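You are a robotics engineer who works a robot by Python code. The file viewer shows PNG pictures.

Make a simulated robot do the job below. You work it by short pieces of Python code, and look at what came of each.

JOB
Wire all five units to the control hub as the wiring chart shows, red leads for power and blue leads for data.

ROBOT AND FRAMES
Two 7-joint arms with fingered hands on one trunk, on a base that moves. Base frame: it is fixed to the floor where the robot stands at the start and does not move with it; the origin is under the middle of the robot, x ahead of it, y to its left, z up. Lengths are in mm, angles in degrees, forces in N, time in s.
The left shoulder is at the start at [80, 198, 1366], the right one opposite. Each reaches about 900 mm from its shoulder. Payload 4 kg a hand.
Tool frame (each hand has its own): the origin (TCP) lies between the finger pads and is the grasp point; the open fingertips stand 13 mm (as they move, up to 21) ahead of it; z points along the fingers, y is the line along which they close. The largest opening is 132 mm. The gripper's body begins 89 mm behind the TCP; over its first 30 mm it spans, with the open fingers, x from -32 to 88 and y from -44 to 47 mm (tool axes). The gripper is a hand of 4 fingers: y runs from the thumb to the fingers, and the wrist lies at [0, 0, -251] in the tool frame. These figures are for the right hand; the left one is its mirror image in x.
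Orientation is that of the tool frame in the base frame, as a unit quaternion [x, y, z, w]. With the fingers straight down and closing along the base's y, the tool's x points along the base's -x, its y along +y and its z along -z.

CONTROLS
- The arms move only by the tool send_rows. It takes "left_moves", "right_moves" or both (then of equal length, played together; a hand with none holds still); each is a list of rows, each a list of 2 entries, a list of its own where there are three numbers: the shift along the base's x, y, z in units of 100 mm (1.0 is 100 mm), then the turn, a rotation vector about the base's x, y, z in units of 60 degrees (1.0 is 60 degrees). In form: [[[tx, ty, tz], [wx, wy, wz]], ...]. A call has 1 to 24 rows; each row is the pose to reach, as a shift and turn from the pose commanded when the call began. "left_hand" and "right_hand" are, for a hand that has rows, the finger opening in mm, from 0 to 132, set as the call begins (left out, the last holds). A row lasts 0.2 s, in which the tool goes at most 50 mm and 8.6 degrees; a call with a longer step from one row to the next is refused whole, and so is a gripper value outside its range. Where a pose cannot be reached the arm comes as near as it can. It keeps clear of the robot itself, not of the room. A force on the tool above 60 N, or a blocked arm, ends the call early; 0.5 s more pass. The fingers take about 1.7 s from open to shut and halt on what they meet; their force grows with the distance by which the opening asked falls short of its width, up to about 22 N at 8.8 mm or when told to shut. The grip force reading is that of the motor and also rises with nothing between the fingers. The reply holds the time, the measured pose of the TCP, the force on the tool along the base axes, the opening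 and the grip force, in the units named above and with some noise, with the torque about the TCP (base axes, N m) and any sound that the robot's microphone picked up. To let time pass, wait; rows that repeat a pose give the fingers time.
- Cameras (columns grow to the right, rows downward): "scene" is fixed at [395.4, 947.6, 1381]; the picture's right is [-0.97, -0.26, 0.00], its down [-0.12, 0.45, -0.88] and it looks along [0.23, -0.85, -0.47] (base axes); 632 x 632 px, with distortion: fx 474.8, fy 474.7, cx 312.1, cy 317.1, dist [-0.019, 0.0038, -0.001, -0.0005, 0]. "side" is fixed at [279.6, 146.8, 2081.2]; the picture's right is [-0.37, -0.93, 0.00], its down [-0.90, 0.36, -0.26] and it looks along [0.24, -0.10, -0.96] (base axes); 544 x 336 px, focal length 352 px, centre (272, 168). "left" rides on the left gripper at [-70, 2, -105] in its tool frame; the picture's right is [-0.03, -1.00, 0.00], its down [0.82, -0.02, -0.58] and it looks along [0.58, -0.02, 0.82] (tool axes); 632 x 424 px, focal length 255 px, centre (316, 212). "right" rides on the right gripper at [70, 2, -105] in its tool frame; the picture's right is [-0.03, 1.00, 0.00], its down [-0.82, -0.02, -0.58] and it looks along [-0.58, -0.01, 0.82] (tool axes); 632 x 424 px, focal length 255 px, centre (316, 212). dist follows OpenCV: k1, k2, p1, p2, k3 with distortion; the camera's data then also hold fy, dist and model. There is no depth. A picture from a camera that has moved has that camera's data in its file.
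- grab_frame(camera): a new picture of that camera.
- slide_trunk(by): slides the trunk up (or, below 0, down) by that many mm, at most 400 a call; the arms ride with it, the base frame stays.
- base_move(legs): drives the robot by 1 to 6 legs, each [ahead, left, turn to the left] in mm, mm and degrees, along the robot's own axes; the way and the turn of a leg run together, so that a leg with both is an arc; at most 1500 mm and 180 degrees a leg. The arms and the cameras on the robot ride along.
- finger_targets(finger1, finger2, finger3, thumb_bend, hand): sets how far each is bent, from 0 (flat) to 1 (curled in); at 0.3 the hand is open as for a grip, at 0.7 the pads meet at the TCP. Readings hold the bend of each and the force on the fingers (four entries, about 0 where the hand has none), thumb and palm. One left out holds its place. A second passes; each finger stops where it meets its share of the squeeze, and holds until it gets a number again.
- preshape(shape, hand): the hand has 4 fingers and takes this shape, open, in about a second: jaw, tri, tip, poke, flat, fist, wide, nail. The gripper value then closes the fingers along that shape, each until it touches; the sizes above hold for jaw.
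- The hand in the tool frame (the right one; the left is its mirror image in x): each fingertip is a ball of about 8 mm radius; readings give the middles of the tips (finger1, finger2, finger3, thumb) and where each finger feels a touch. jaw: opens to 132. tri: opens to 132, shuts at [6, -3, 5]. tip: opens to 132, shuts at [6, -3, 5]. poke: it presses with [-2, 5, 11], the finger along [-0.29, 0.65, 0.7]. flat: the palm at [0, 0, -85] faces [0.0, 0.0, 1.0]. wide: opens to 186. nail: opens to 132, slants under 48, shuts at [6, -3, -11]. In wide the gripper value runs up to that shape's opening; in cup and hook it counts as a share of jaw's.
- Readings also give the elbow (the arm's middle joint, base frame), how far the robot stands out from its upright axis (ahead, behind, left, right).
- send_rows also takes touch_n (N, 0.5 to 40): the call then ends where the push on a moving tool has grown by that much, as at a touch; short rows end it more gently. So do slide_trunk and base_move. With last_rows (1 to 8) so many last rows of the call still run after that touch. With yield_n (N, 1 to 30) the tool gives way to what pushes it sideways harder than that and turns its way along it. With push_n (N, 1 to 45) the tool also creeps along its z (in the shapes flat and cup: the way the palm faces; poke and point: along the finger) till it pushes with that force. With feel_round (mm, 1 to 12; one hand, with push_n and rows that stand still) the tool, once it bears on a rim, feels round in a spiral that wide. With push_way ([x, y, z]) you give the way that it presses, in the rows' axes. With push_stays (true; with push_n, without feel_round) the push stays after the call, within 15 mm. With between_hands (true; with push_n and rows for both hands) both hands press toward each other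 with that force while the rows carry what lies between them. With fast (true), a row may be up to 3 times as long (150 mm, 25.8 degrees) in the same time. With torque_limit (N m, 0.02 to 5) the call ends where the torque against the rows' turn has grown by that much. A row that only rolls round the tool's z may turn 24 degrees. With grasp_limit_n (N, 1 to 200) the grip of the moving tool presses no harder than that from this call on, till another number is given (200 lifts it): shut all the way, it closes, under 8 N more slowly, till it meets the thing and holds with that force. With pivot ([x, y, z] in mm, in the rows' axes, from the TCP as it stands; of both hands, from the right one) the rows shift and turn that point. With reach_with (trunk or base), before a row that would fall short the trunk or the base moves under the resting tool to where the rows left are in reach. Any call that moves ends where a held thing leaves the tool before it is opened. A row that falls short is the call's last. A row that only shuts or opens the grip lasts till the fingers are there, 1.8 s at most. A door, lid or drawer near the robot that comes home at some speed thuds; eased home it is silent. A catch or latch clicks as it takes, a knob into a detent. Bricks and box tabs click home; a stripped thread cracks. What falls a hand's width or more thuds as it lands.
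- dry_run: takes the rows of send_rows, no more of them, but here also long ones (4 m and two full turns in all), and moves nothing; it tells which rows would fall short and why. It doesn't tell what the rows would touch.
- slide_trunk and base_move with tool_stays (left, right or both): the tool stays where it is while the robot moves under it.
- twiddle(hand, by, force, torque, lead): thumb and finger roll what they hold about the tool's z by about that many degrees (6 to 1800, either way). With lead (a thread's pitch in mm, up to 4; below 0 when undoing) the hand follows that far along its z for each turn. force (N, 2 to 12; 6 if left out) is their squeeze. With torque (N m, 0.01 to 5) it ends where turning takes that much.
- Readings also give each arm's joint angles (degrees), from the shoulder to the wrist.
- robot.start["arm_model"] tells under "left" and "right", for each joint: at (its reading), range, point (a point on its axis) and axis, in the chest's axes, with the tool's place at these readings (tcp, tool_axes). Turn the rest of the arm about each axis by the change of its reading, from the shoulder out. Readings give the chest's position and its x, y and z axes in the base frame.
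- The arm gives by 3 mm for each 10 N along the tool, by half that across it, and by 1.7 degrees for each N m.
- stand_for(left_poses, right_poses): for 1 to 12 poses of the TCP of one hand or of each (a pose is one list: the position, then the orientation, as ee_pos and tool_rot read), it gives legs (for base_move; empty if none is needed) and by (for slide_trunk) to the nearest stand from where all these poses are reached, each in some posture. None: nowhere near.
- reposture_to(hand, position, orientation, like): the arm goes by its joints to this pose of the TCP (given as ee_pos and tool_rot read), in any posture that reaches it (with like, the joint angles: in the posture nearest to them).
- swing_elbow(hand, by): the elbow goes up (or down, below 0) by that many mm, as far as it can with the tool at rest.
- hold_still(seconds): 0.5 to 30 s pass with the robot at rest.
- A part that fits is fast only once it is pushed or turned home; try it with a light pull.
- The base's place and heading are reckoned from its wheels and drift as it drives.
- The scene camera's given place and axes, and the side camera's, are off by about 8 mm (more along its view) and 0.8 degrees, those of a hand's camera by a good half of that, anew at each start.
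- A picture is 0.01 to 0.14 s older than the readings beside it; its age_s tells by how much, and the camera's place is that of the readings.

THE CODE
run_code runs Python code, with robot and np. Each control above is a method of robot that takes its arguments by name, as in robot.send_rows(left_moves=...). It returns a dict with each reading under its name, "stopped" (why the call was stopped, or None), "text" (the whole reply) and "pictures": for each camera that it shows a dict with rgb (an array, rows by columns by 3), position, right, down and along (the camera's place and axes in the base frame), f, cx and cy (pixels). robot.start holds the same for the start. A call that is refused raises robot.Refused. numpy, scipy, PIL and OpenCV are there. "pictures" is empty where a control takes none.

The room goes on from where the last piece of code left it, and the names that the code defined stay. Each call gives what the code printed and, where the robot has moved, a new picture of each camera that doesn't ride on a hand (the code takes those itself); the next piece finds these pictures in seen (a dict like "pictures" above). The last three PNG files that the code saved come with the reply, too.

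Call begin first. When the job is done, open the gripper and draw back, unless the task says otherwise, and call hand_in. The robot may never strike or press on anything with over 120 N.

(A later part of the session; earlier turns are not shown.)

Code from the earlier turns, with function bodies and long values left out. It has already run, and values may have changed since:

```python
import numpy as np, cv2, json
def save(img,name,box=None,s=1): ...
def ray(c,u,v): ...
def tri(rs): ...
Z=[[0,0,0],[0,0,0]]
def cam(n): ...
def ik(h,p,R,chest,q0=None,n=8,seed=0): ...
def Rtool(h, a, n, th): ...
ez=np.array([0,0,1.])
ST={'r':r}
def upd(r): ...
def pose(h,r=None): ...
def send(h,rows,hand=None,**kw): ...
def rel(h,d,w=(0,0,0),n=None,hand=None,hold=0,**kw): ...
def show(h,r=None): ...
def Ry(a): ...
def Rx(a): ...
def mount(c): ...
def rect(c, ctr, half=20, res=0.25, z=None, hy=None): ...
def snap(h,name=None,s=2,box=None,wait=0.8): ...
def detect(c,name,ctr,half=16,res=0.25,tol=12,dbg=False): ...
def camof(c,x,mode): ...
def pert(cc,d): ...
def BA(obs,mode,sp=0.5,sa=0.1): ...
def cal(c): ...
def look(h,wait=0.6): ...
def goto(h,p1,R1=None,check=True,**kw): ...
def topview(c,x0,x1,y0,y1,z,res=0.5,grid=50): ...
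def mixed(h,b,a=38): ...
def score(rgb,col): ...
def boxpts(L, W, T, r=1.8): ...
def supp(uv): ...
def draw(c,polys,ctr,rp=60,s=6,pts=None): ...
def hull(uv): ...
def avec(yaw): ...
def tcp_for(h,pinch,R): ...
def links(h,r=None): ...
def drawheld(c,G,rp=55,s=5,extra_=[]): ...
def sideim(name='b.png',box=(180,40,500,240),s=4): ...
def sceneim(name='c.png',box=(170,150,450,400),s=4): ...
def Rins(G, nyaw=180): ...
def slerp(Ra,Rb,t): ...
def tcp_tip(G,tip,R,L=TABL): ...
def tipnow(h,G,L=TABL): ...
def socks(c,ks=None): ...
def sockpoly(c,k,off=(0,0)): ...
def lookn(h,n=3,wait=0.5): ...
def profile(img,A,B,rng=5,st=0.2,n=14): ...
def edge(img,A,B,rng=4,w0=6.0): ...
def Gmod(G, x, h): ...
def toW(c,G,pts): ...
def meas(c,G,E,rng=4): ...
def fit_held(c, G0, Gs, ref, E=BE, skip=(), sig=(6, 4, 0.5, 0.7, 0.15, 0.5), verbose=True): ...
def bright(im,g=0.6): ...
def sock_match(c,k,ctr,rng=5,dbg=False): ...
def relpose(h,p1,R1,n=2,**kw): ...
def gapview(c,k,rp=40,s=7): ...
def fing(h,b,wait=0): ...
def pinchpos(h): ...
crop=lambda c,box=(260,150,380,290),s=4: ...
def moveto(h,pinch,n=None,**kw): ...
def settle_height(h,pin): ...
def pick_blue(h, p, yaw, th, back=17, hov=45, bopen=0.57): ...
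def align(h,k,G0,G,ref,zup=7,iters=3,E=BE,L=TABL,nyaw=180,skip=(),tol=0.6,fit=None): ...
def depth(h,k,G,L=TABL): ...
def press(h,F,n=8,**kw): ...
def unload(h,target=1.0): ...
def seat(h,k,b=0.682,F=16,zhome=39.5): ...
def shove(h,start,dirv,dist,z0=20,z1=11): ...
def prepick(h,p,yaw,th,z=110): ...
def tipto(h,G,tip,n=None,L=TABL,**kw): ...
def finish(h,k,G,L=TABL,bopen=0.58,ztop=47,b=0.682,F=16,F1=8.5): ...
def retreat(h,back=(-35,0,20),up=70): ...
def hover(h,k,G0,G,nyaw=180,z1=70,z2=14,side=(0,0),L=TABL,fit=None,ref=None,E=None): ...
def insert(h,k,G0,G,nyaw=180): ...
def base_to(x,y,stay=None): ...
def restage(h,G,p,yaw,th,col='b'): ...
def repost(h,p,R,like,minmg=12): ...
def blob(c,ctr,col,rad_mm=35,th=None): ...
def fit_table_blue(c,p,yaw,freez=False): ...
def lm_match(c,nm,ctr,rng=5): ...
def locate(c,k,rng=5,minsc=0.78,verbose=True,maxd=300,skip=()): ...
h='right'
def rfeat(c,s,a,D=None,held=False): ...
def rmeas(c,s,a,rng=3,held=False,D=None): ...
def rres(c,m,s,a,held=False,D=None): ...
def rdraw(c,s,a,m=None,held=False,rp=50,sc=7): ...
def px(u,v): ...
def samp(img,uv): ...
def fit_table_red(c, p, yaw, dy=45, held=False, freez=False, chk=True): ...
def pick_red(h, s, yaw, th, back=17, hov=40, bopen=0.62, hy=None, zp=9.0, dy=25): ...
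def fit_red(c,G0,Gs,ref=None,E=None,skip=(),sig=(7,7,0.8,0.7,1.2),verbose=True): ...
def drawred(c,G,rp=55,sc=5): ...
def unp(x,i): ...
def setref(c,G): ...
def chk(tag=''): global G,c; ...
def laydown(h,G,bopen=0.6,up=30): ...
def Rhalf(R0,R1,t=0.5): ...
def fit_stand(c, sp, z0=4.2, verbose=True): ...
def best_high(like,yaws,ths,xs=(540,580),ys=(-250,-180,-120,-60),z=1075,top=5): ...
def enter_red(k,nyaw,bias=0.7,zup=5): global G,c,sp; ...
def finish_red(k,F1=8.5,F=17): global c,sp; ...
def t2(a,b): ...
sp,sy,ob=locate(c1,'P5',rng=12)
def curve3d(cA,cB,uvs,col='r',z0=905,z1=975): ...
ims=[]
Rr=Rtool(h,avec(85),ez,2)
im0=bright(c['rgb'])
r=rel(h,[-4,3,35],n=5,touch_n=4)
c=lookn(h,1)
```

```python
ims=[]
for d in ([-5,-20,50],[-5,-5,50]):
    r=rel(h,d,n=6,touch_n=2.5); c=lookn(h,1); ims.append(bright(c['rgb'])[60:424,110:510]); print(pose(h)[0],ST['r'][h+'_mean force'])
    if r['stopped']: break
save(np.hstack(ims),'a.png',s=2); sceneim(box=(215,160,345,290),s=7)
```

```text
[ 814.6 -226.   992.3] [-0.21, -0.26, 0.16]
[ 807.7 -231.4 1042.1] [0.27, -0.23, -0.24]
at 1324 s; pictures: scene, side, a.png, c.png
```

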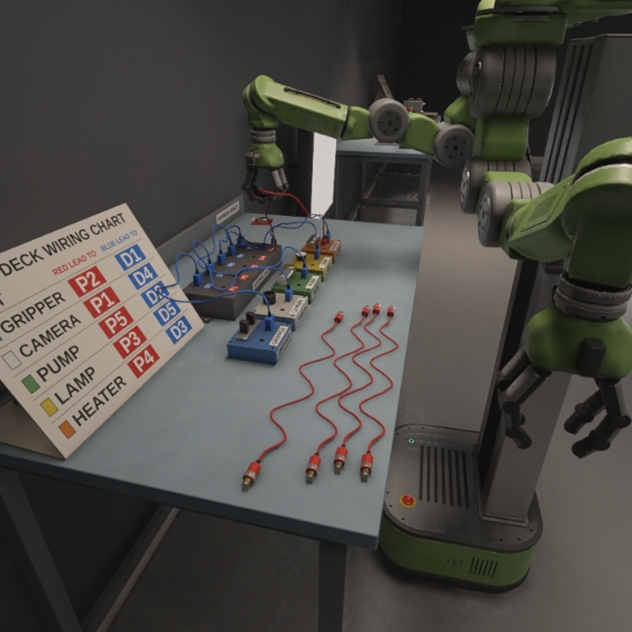

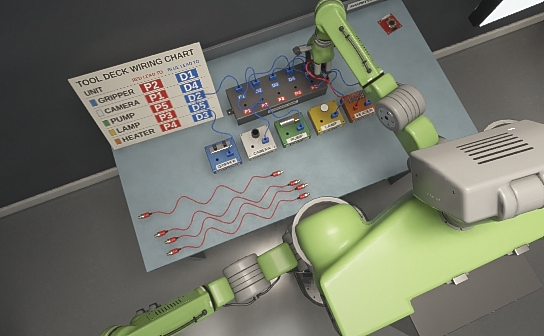

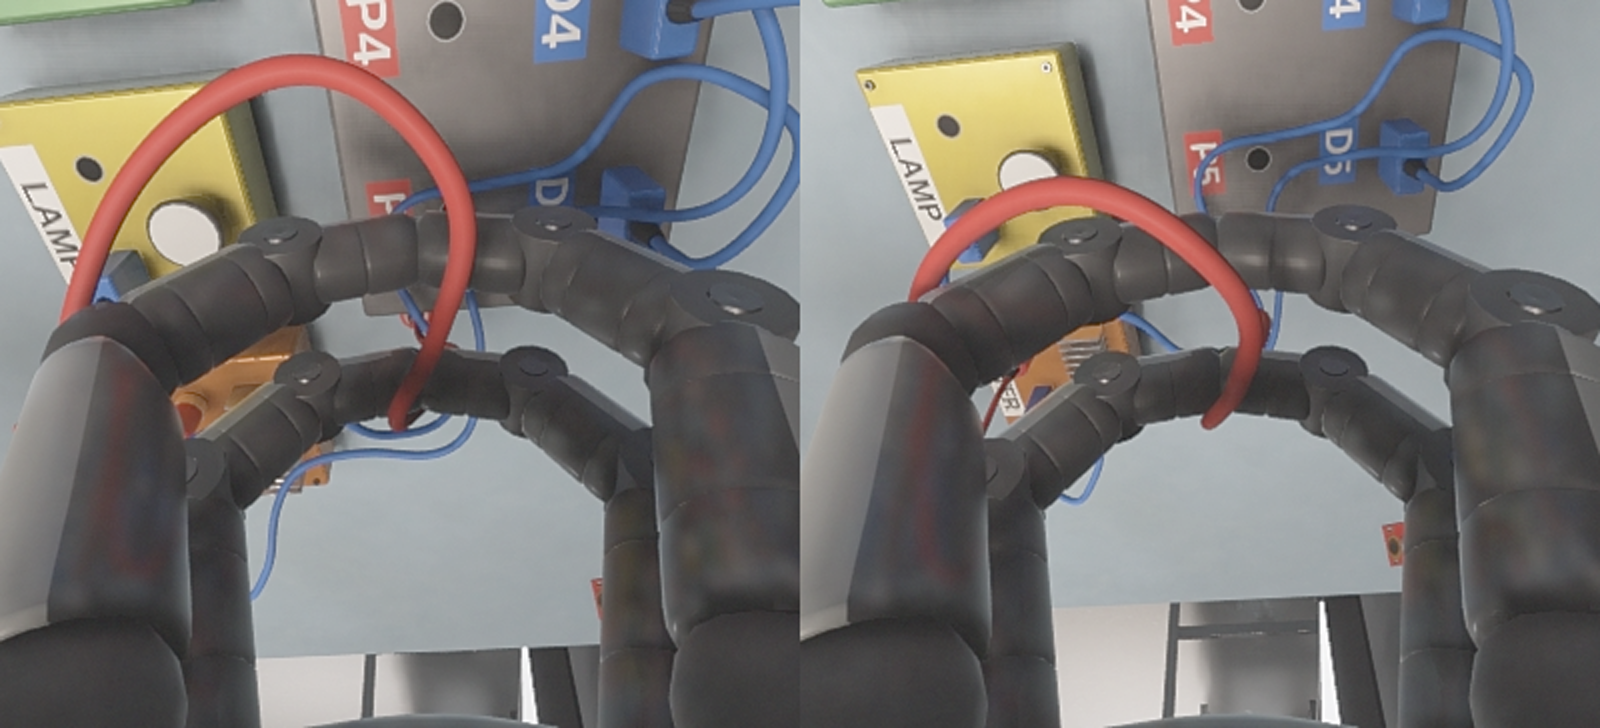

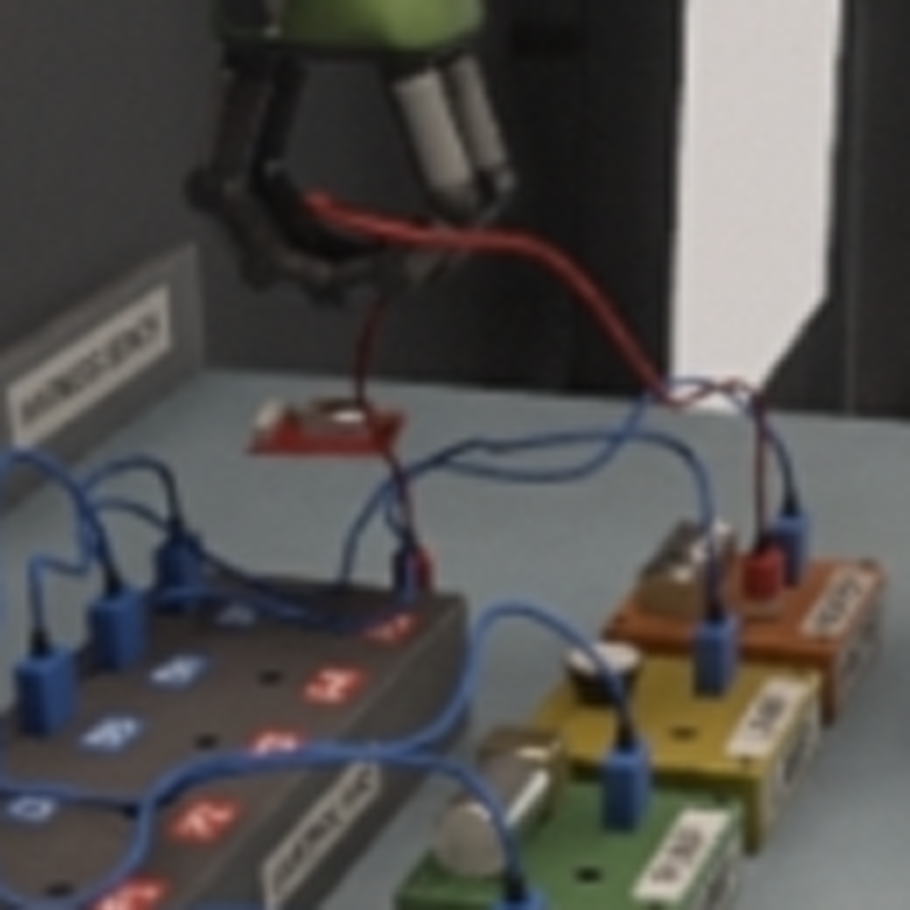

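```python
Rr=Rtool(h,avec(85),ez,15)
goto(h,[803,-235,1100],Rr,step=8,touch_n=2.5); c=lookn(h,1); print(pose(h)[0],ST['r'][h+'_mean force']); im0=cam('scene')['rgb'][150:290,215:345]
Rr=Rtool(h,avec(85),ez,25)
goto(h,[795,-235,1150],Rr,step=8,touch_n=2.5); c=lookn(h,1); print(pose(h)[0],ST['r'][h+'_mean force']); im1=cam('scene')['rgb'][150:290,215:345]
save(np.hstack([im0,im1]),'c.png',s=6); save(bright(c['rgb']),'a.png',s=2); show(h)
```

```text
[ 804.8 -234.8 1100.5] [-0.33, -0.71, -0.66]
STOPPED stopped in row 4 (right hand): the force on the tool changed by as much as was asked; the commanded pose now lies on the row's line, as far along as the tool got
[ 800.  -235.4 1120. ] [0.15, -0.71, -1.07]
right [800.0, -235.4, 1120.0] F [-0.4, -1.0, -1.3] open 0.3 ff [0.0, 0.0, 0.0, 0.0, 0.1, 0.1] q [-5.1, 20.4, 89.1, 2.8, 71.6, -136.9, 69.1] elb [495.3, -350.0, 1275.6] ['stops so far: 1']
at 1331 s; pictures: scene, side, c.png, a.png
```

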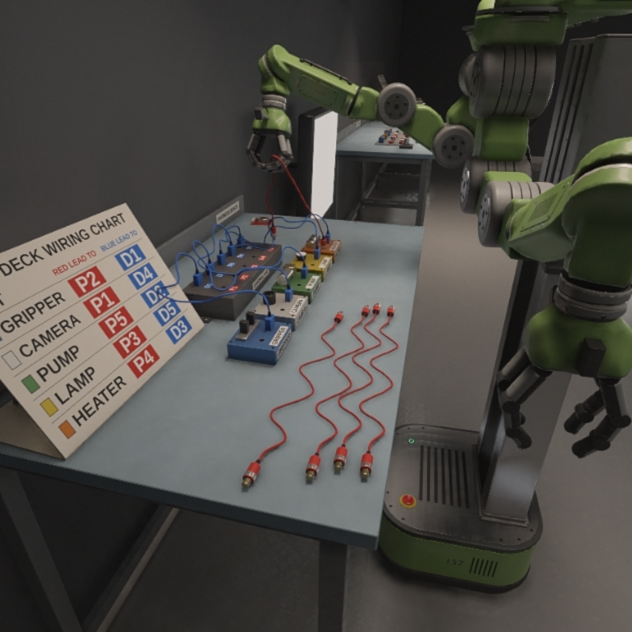

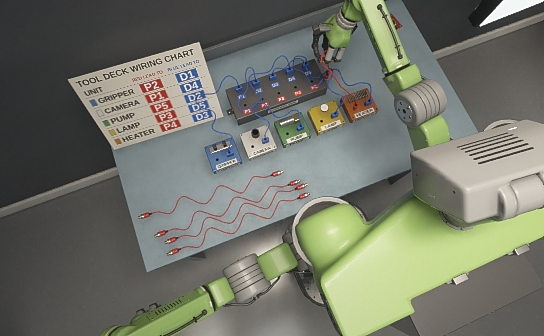

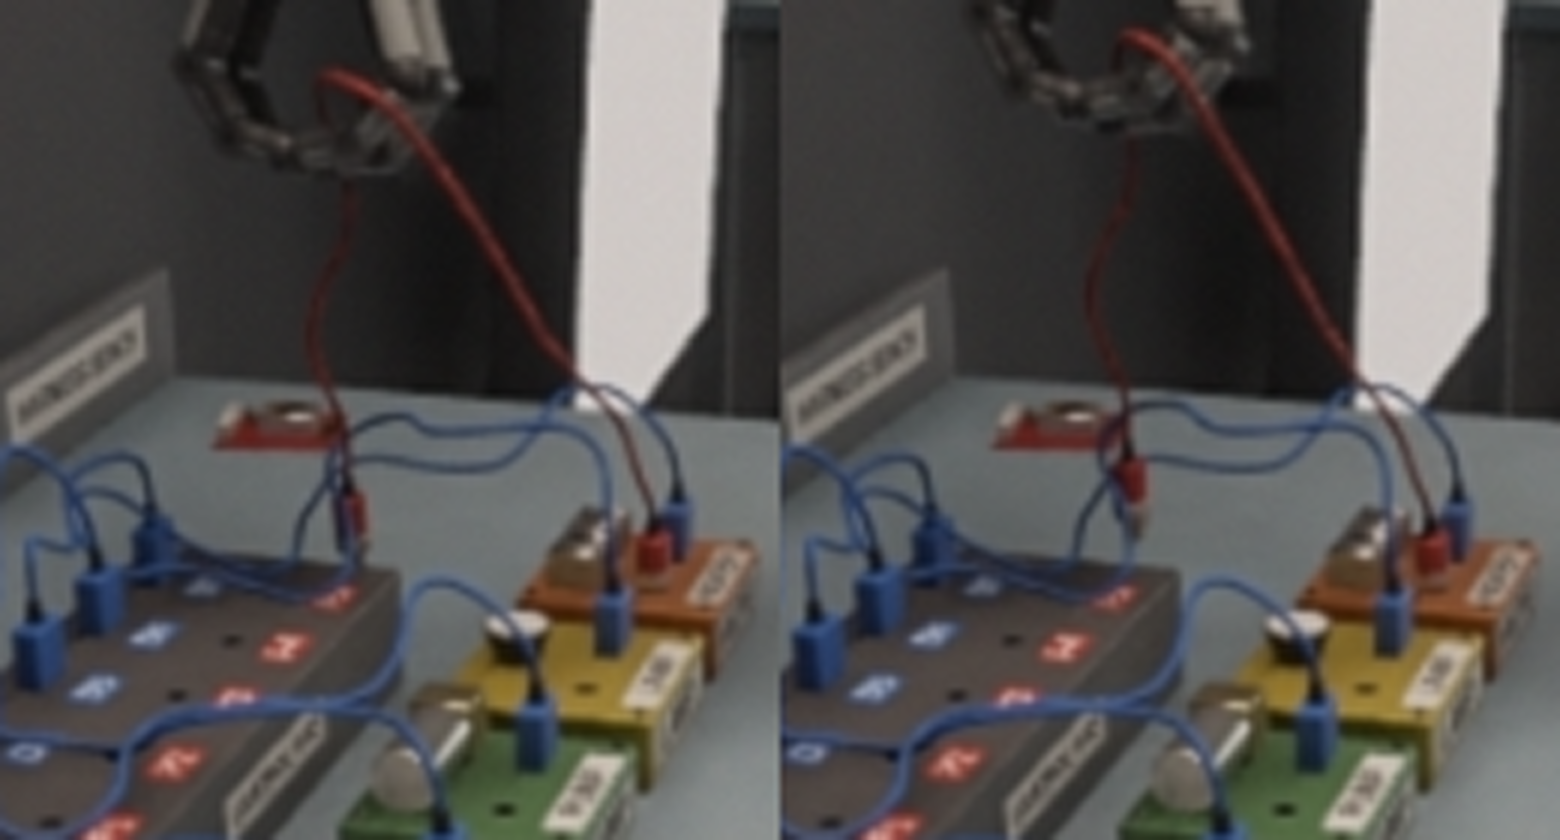

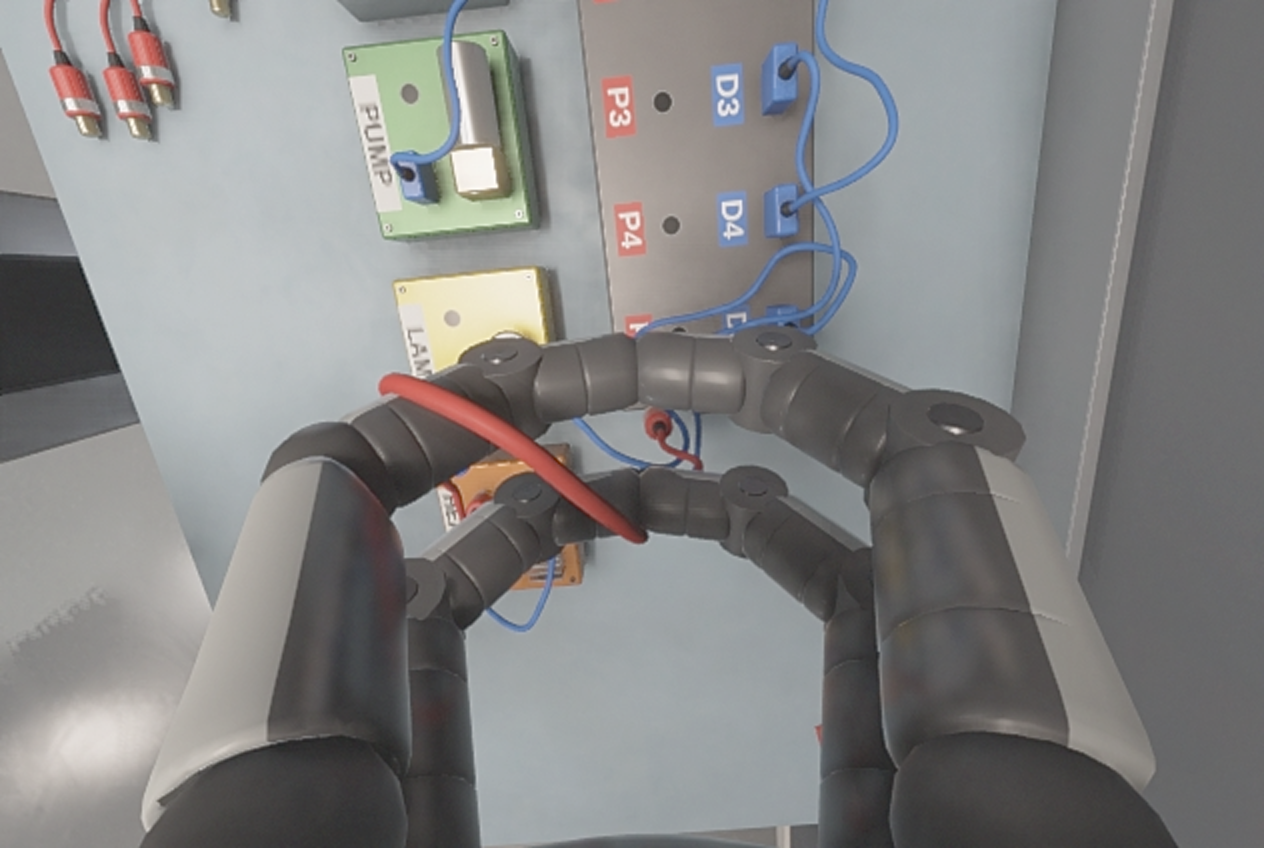

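```python
cs=cam('scene'); print('plug tip',tri([ray(cs,275,239.2),ray(c,328.5,212)]))
rel(h,[-10,-8,-8],n=3)
r=upd(robot.slide_trunk(by=110,tool_stays='right')); show(h)
ch=np.array(ST['r']['chest position']); q0=np.array(ST['r'][h+'_joint angles'])
for p,yw,th in(((785,-250,1125),130,0),((765,-250,1140),175,-20),((760,-185,1145),180,-20),((640,-185,1145),180,-20)):
    Rr=Rtool(h,avec(yw),ez,th); print(p,yw,th,ik(h,np.array(p,float),Rr,ch,q0=q0,n=1)[0])
```

```text
plug tip (array([ 819.32, -284.68,  942.8 ]), [12.72, 12.72])
right [790.5, -242.5, 1111.4] F [-0.3, -0.2, -0.6] open 0.3 ff [0.1, 0.1, 0.1, 0.0, 0.1, 0.0] q [-4.3, 13.4, 89.6, 9.6, 72.3, -137.8, 69.1] elb [484.1, -351.1, 1264.2] ['right hand out of reach, approached as far as the arm can: row 1', 'stops so far: 1']
(785, -250, 1125) 130 0 (np.float64(0.0), 8, array([ -13.,   21.,   82.,   13.,   67., -156.,   40.]))
(765, -250, 1140) 175 -20 (np.float64(0.0), 11, array([ -17.,   -5.,   84.,   53.,   54., -151.,  -10.]))
(760, -185, 1145) 180 -20 (np.float64(0.0), 11, array([ -25.,   -0.,   84.,   48.,   52., -149.,   -9.]))
(640, -185, 1145) 180 -20 (np.float64(11.5), 0, array([ -34.,  -31.,   95.,   73.,   61., -164.,   10.]))
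at 1335 s; pictures: scene, side
```

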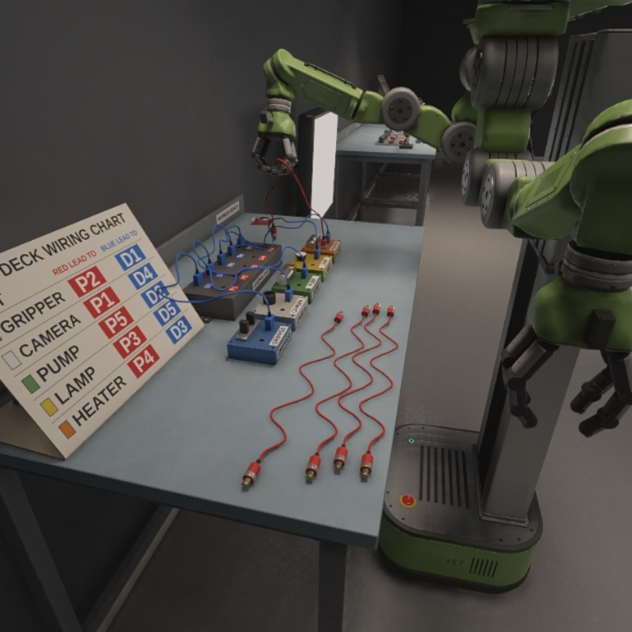

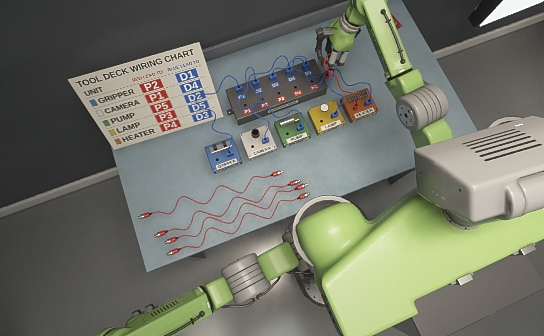

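```python
print([l for l in r['text'].split('\n') if not l.startswith(('left_','right_'))]); print(ch)
for dz in (0,60,120):
  for p,yw,th in(((785,-250,1125),130,0),((765,-250,1140),175,-25),((760,-185,1145),180,-25)):
    Rr=Rtool(h,avec(yw),ez,th); print(dz,p,yw,th,ik(h,np.array(p,float),Rr,ch+[0,0,dz],q0=q0,n=1)[0])
print([j['range'] for j in robot.start['arm_model']['right']['joints']] if 'joints' in robot.start['arm_model']['right'] else robot.start['arm_model']['right'].keys())
```

```text
['time: 1335.1', 'right hand out of reach, approached as far as the arm can: row 1', 'trunk travel left (down, up): [-767.0, 73.0]', 'robot x, y, heading: [211.5, -169.4, 0.4]', 'stands out: [639.0, 275.0, 735.0, 275.0]', 'chest position: [212.8, -166.4, 1358.1]', 'chest axes: [[1.0, 0.0053, -0.0015], [-0.0053, 1.0, -0.0015], [0.0015, 0.0015, 1.0]]', 'stops so far: 1']
[ 212.8 -166.4 1358.1]
0 (785, -250, 1125) 130 0 (np.float64(0.0), 8, array([ -13.,   21.,   82.,   13.,   67., -156.,   40.]))
0 (765, -250, 1140) 175 -25 (np.float64(0.0), 13, array([ -19.,   -9.,   82.,   62.,   47., -145.,  -14.]))
0 (760, -185, 1145) 180 -25 (np.float64(0.0), 14, array([ -26.,   -4.,   81.,   57.,   45., -144.,  -13.]))
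60 (785, -250, 1125) 130 0 (np.float64(0.0), 18, array([ -13.,   15.,   77.,   20.,   58., -145.,   31.]))
60 (765, -250, 1140) 175 -25 (np.float64(0.0), 19, array([ -19.,  -14.,   76.,   66.,   38., -132.,  -23.]))
60 (760, -185, 1145) 180 -25 (np.float64(0.0), 19, array([ -26.,  -10.,   76.,   61.,   37., -131.,  -21.]))
120 (785, -250, 1125) 130 0 (np.float64(0.0), 22, array([ -13.,   11.,   71.,   24.,   50., -135.,   23.]))
120 (765, -250, 1140) 175 -25 (np.float64(0.0), 24, array([ -19.,  -18.,   71.,   66.,   31., -119.,  -29.]))
120 (760, -185, 1145) 180 -25 (np.float64(0.0), 24, array([ -26.,  -14.,   71.,   62.,   30., -119.,  -27.]))
dict_keys(['at', 'range', 'point', 'axis', 'slides', 'tcp', 'tool_axes'])
at 1335 s; pictures: none, as the robot has not moved
```

```python
ims=[]
for p,yw,th in(((785,-255,1112),130,-10),((768,-255,1122),175,-25)):
    Rr=Rtool(h,avec(yw),ez,th); r=goto(h,p,Rr,step=8,astep=4,touch_n=3); c=lookn(h,1); print(pose(h)[0],ST['r'][h+'_mean force']); ims.append(cam('scene')['rgb'][140:290,215:345])
    if r['stopped']: break
save(np.hstack(ims),'c.png',s=6); save(bright(c['rgb']),'a.png',s=2); show(h)
```

```text
[ 785.8 -255.5 1112. ] [-0.45, -0.05, -0.55]
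[ 766.5 -254.2 1123.7] [-0.32, -0.11, -0.13]
right [766.5, -254.2, 1123.7] F [-0.2, 0.5, 0.2] open 0.3 ff [0.0, 0.1, 0.0, 0.0, 0.0, 0.1] q [-17.3, -8.6, 77.4, 65.8, 47.5, -144.2, -15.6] elb [427.5, -319.6, 1165.1] ['stops so far: 1']
at 1342 s; pictures: scene, side, c.png, a.png
```

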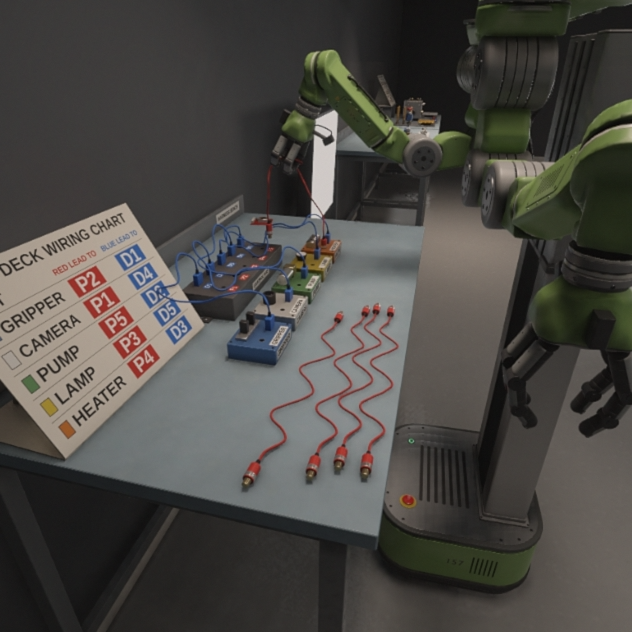

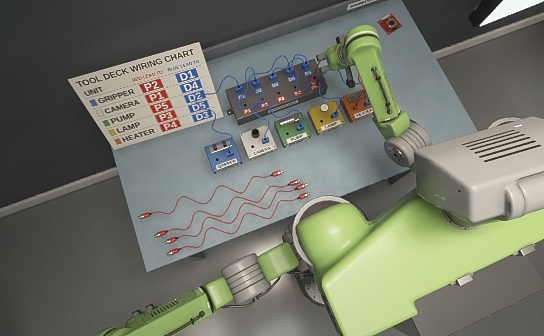

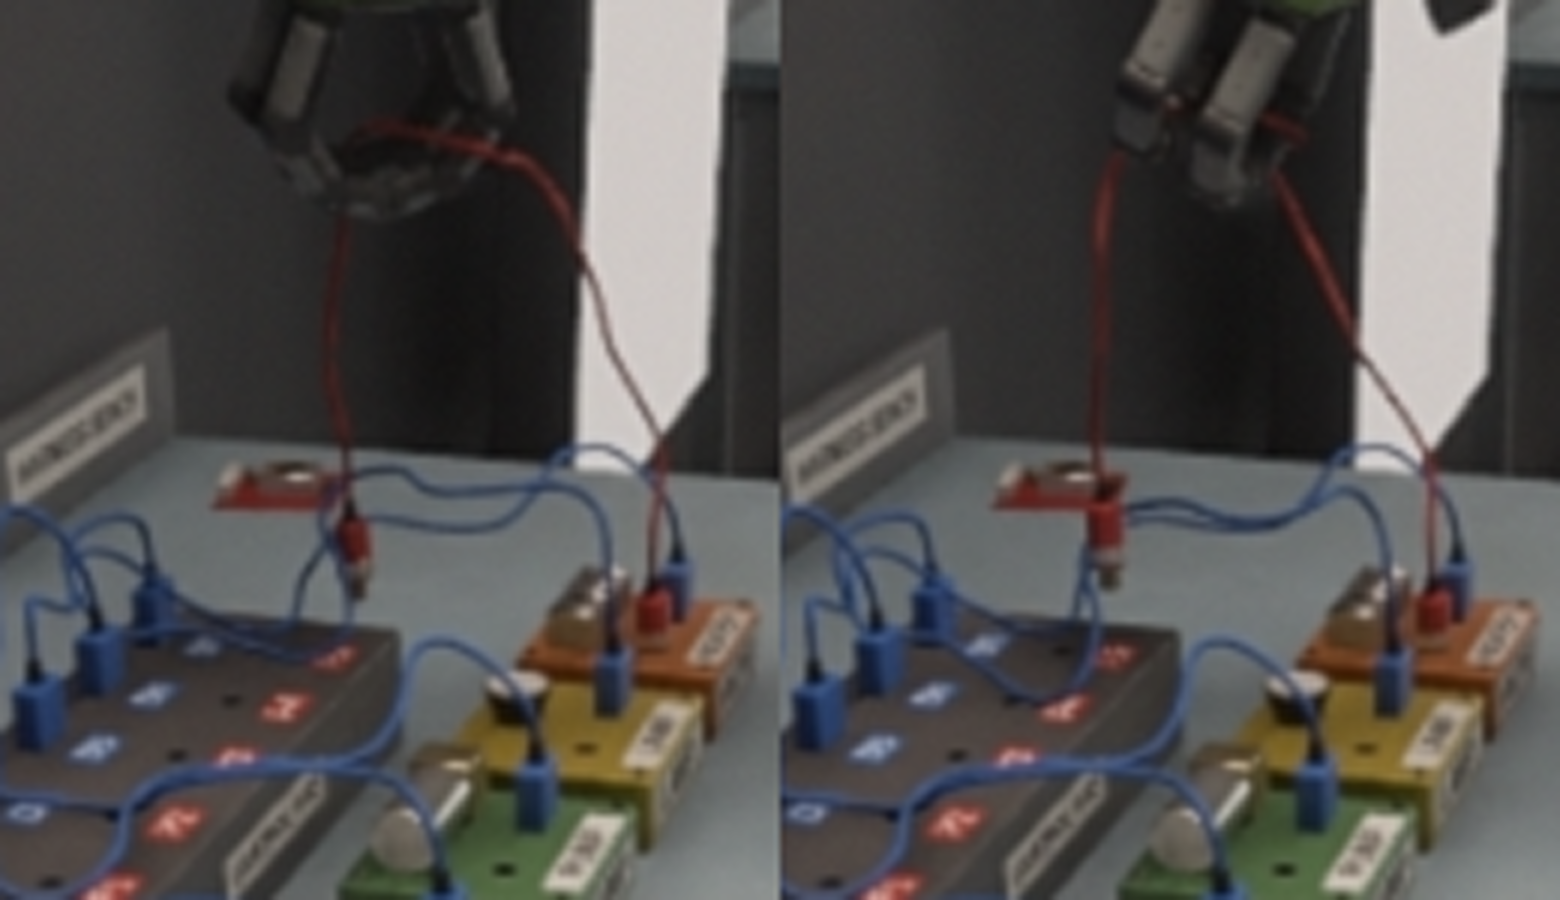

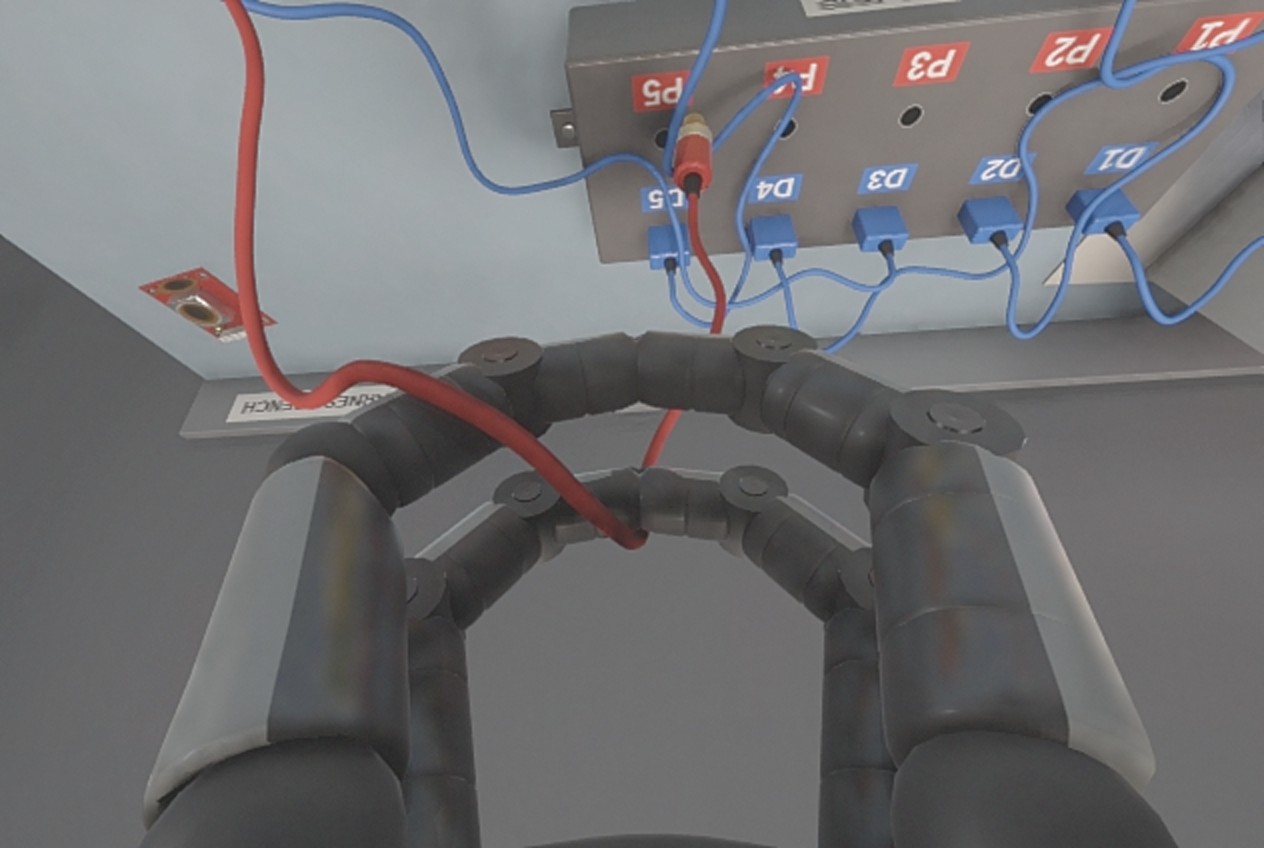

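```python
ims=[]
for p in ((750,-245,1150),(715,-200,1148)):
    r=goto(h,p,Rr,step=8,touch_n=3); c=lookn(h,1); print(pose(h)[0],ST['r'][h+'_mean force']); ims.append(cam('scene')['rgb'][140:290,215:345])
    if r['stopped']: break
save(np.hstack(ims),'c.png',s=6); save(bright(c['rgb']),'a.png',s=2); show(h)
```

```text
[ 750.5 -244.  1148. ] [-0.04, -0.3, -0.31]
[ 715.7 -201.3 1149.9] [-0.18, 0.2, -0.26]
right [715.7, -201.3, 1149.9] F [0.2, -0.3, -0.3] open 0.3 ff [0.0, 0.0, 0.0, 0.0, 0.0, 0.0] q [-28.1, -16.8, 90.1, 63.0, 48.2, -151.2, -2.1] elb [401.0, -307.2, 1178.9] ['stops so far: 1']
at 1349 s; pictures: scene, side, c.png, a.png
```

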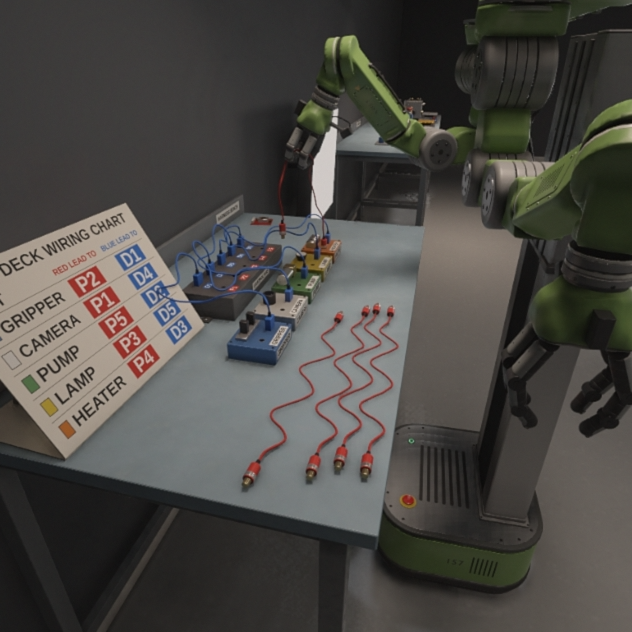

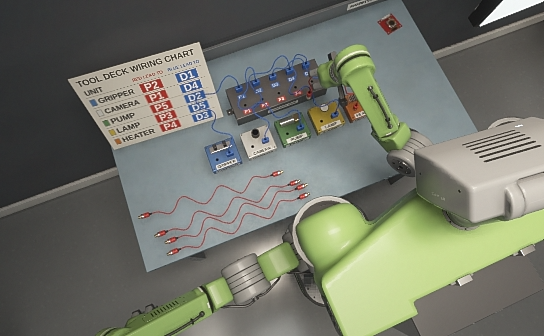

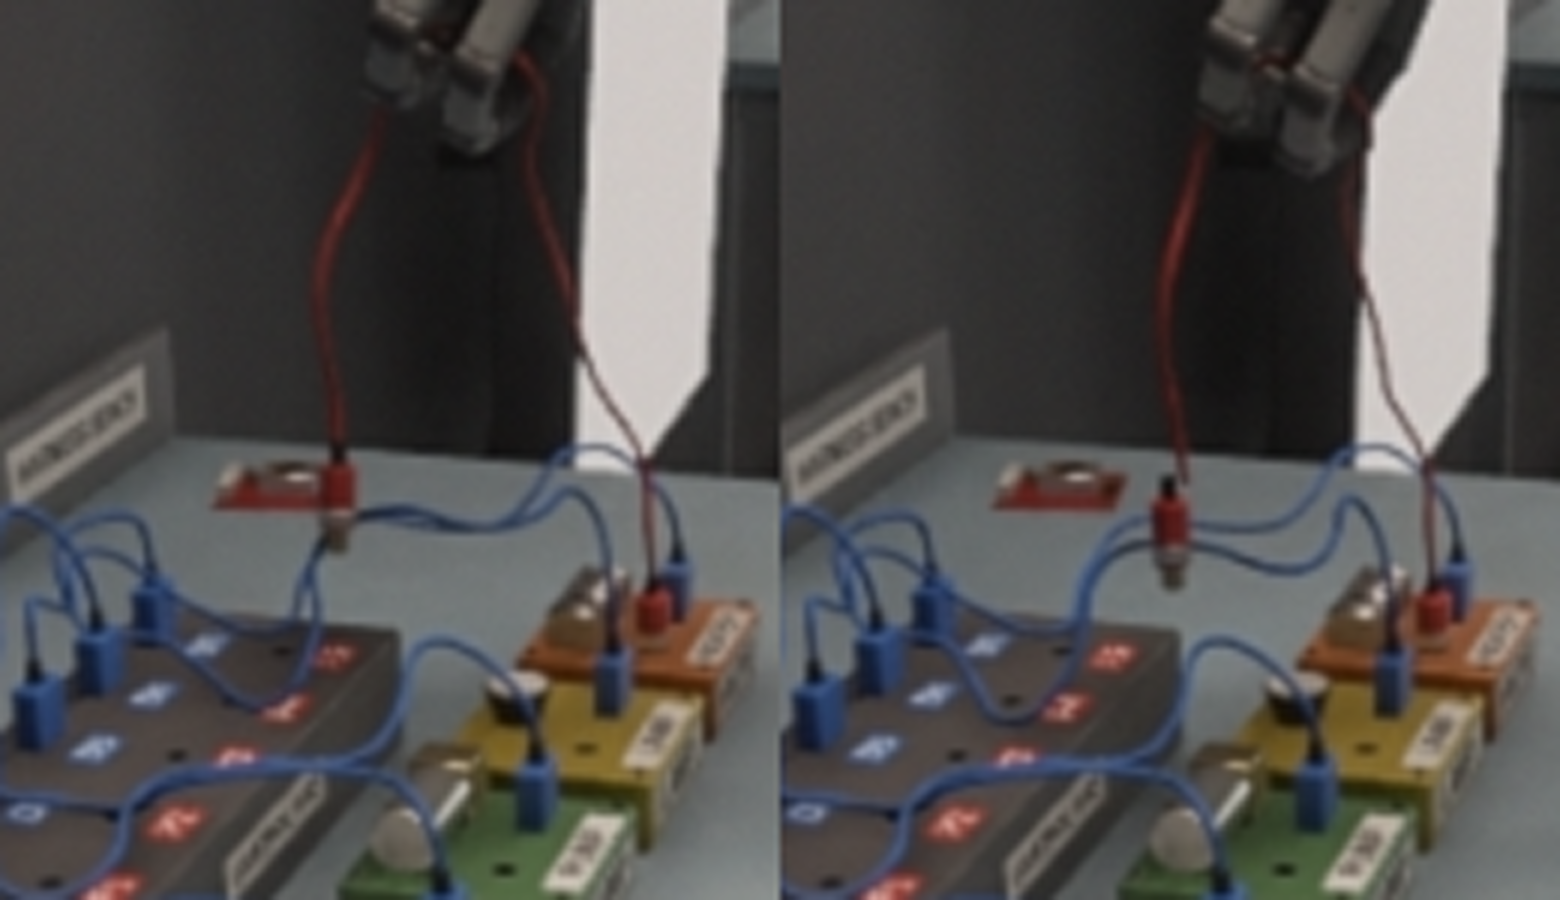

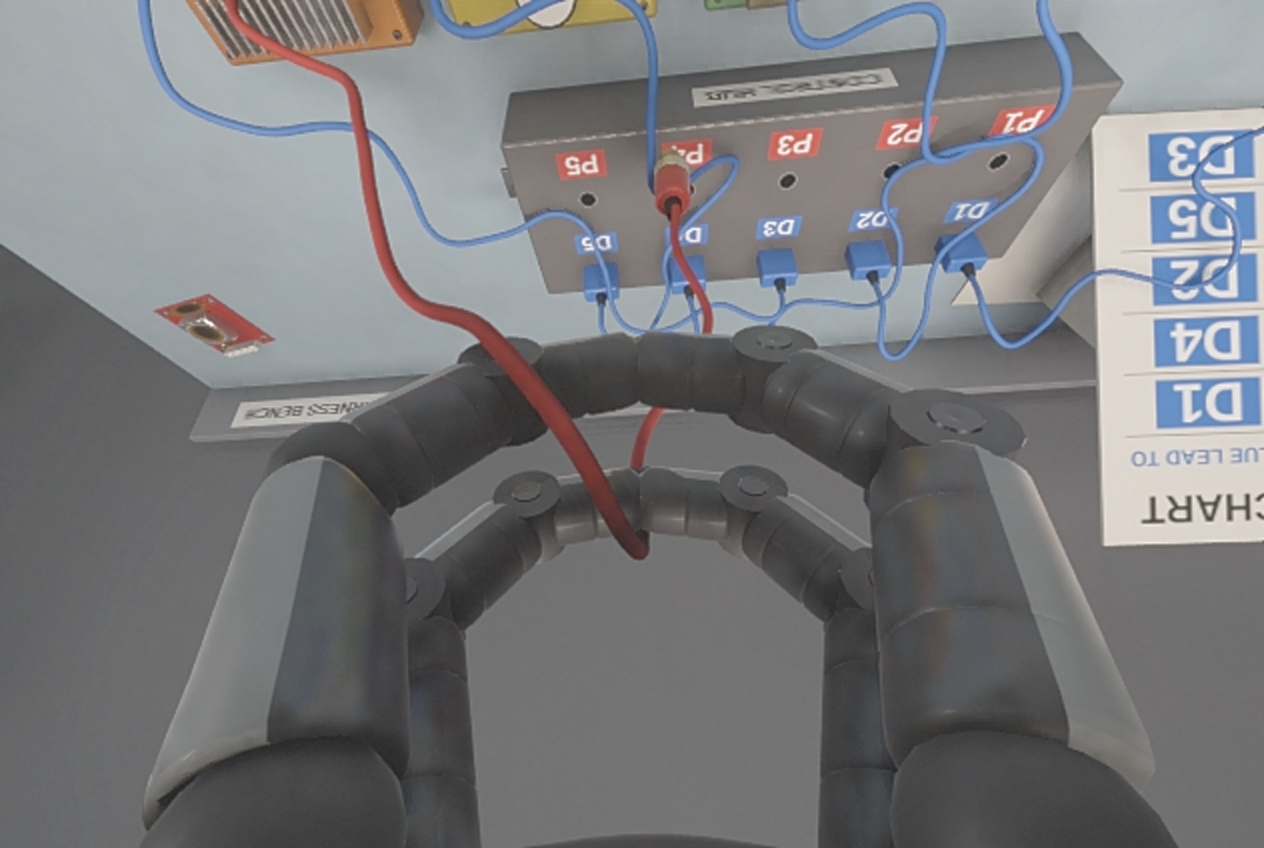

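```python
goto(h,[705,-205,1130],Rr,step=8,touch_n=3)
r=upd(robot.base_move(legs=[[-140,0,0]],touch_n=3)); print(r['stopped'],r['robot x, y, heading']); show(h)
c=lookn(h,1); save(bright(c['rgb']),'a.png',s=2); sceneim(box=(215,140,385,310),s=6); sideim(box=(220,40,420,200),s=6)
```

```text
None [71.6, -167.7, 0.1]
right [564.7, -207.3, 1128.8] F [0.6, 0.0, -0.7] open 0.3 ff [0.0, 0.1, 0.0, 0.0, 0.1, 0.0] q [-28.4, -21.4, 87.9, 68.7, 46.1, -148.7, -3.8] elb [247.0, -315.1, 1164.6] ['stops so far: 1']
at 1359 s; pictures: scene, side, a.png, c.png, b.png
```

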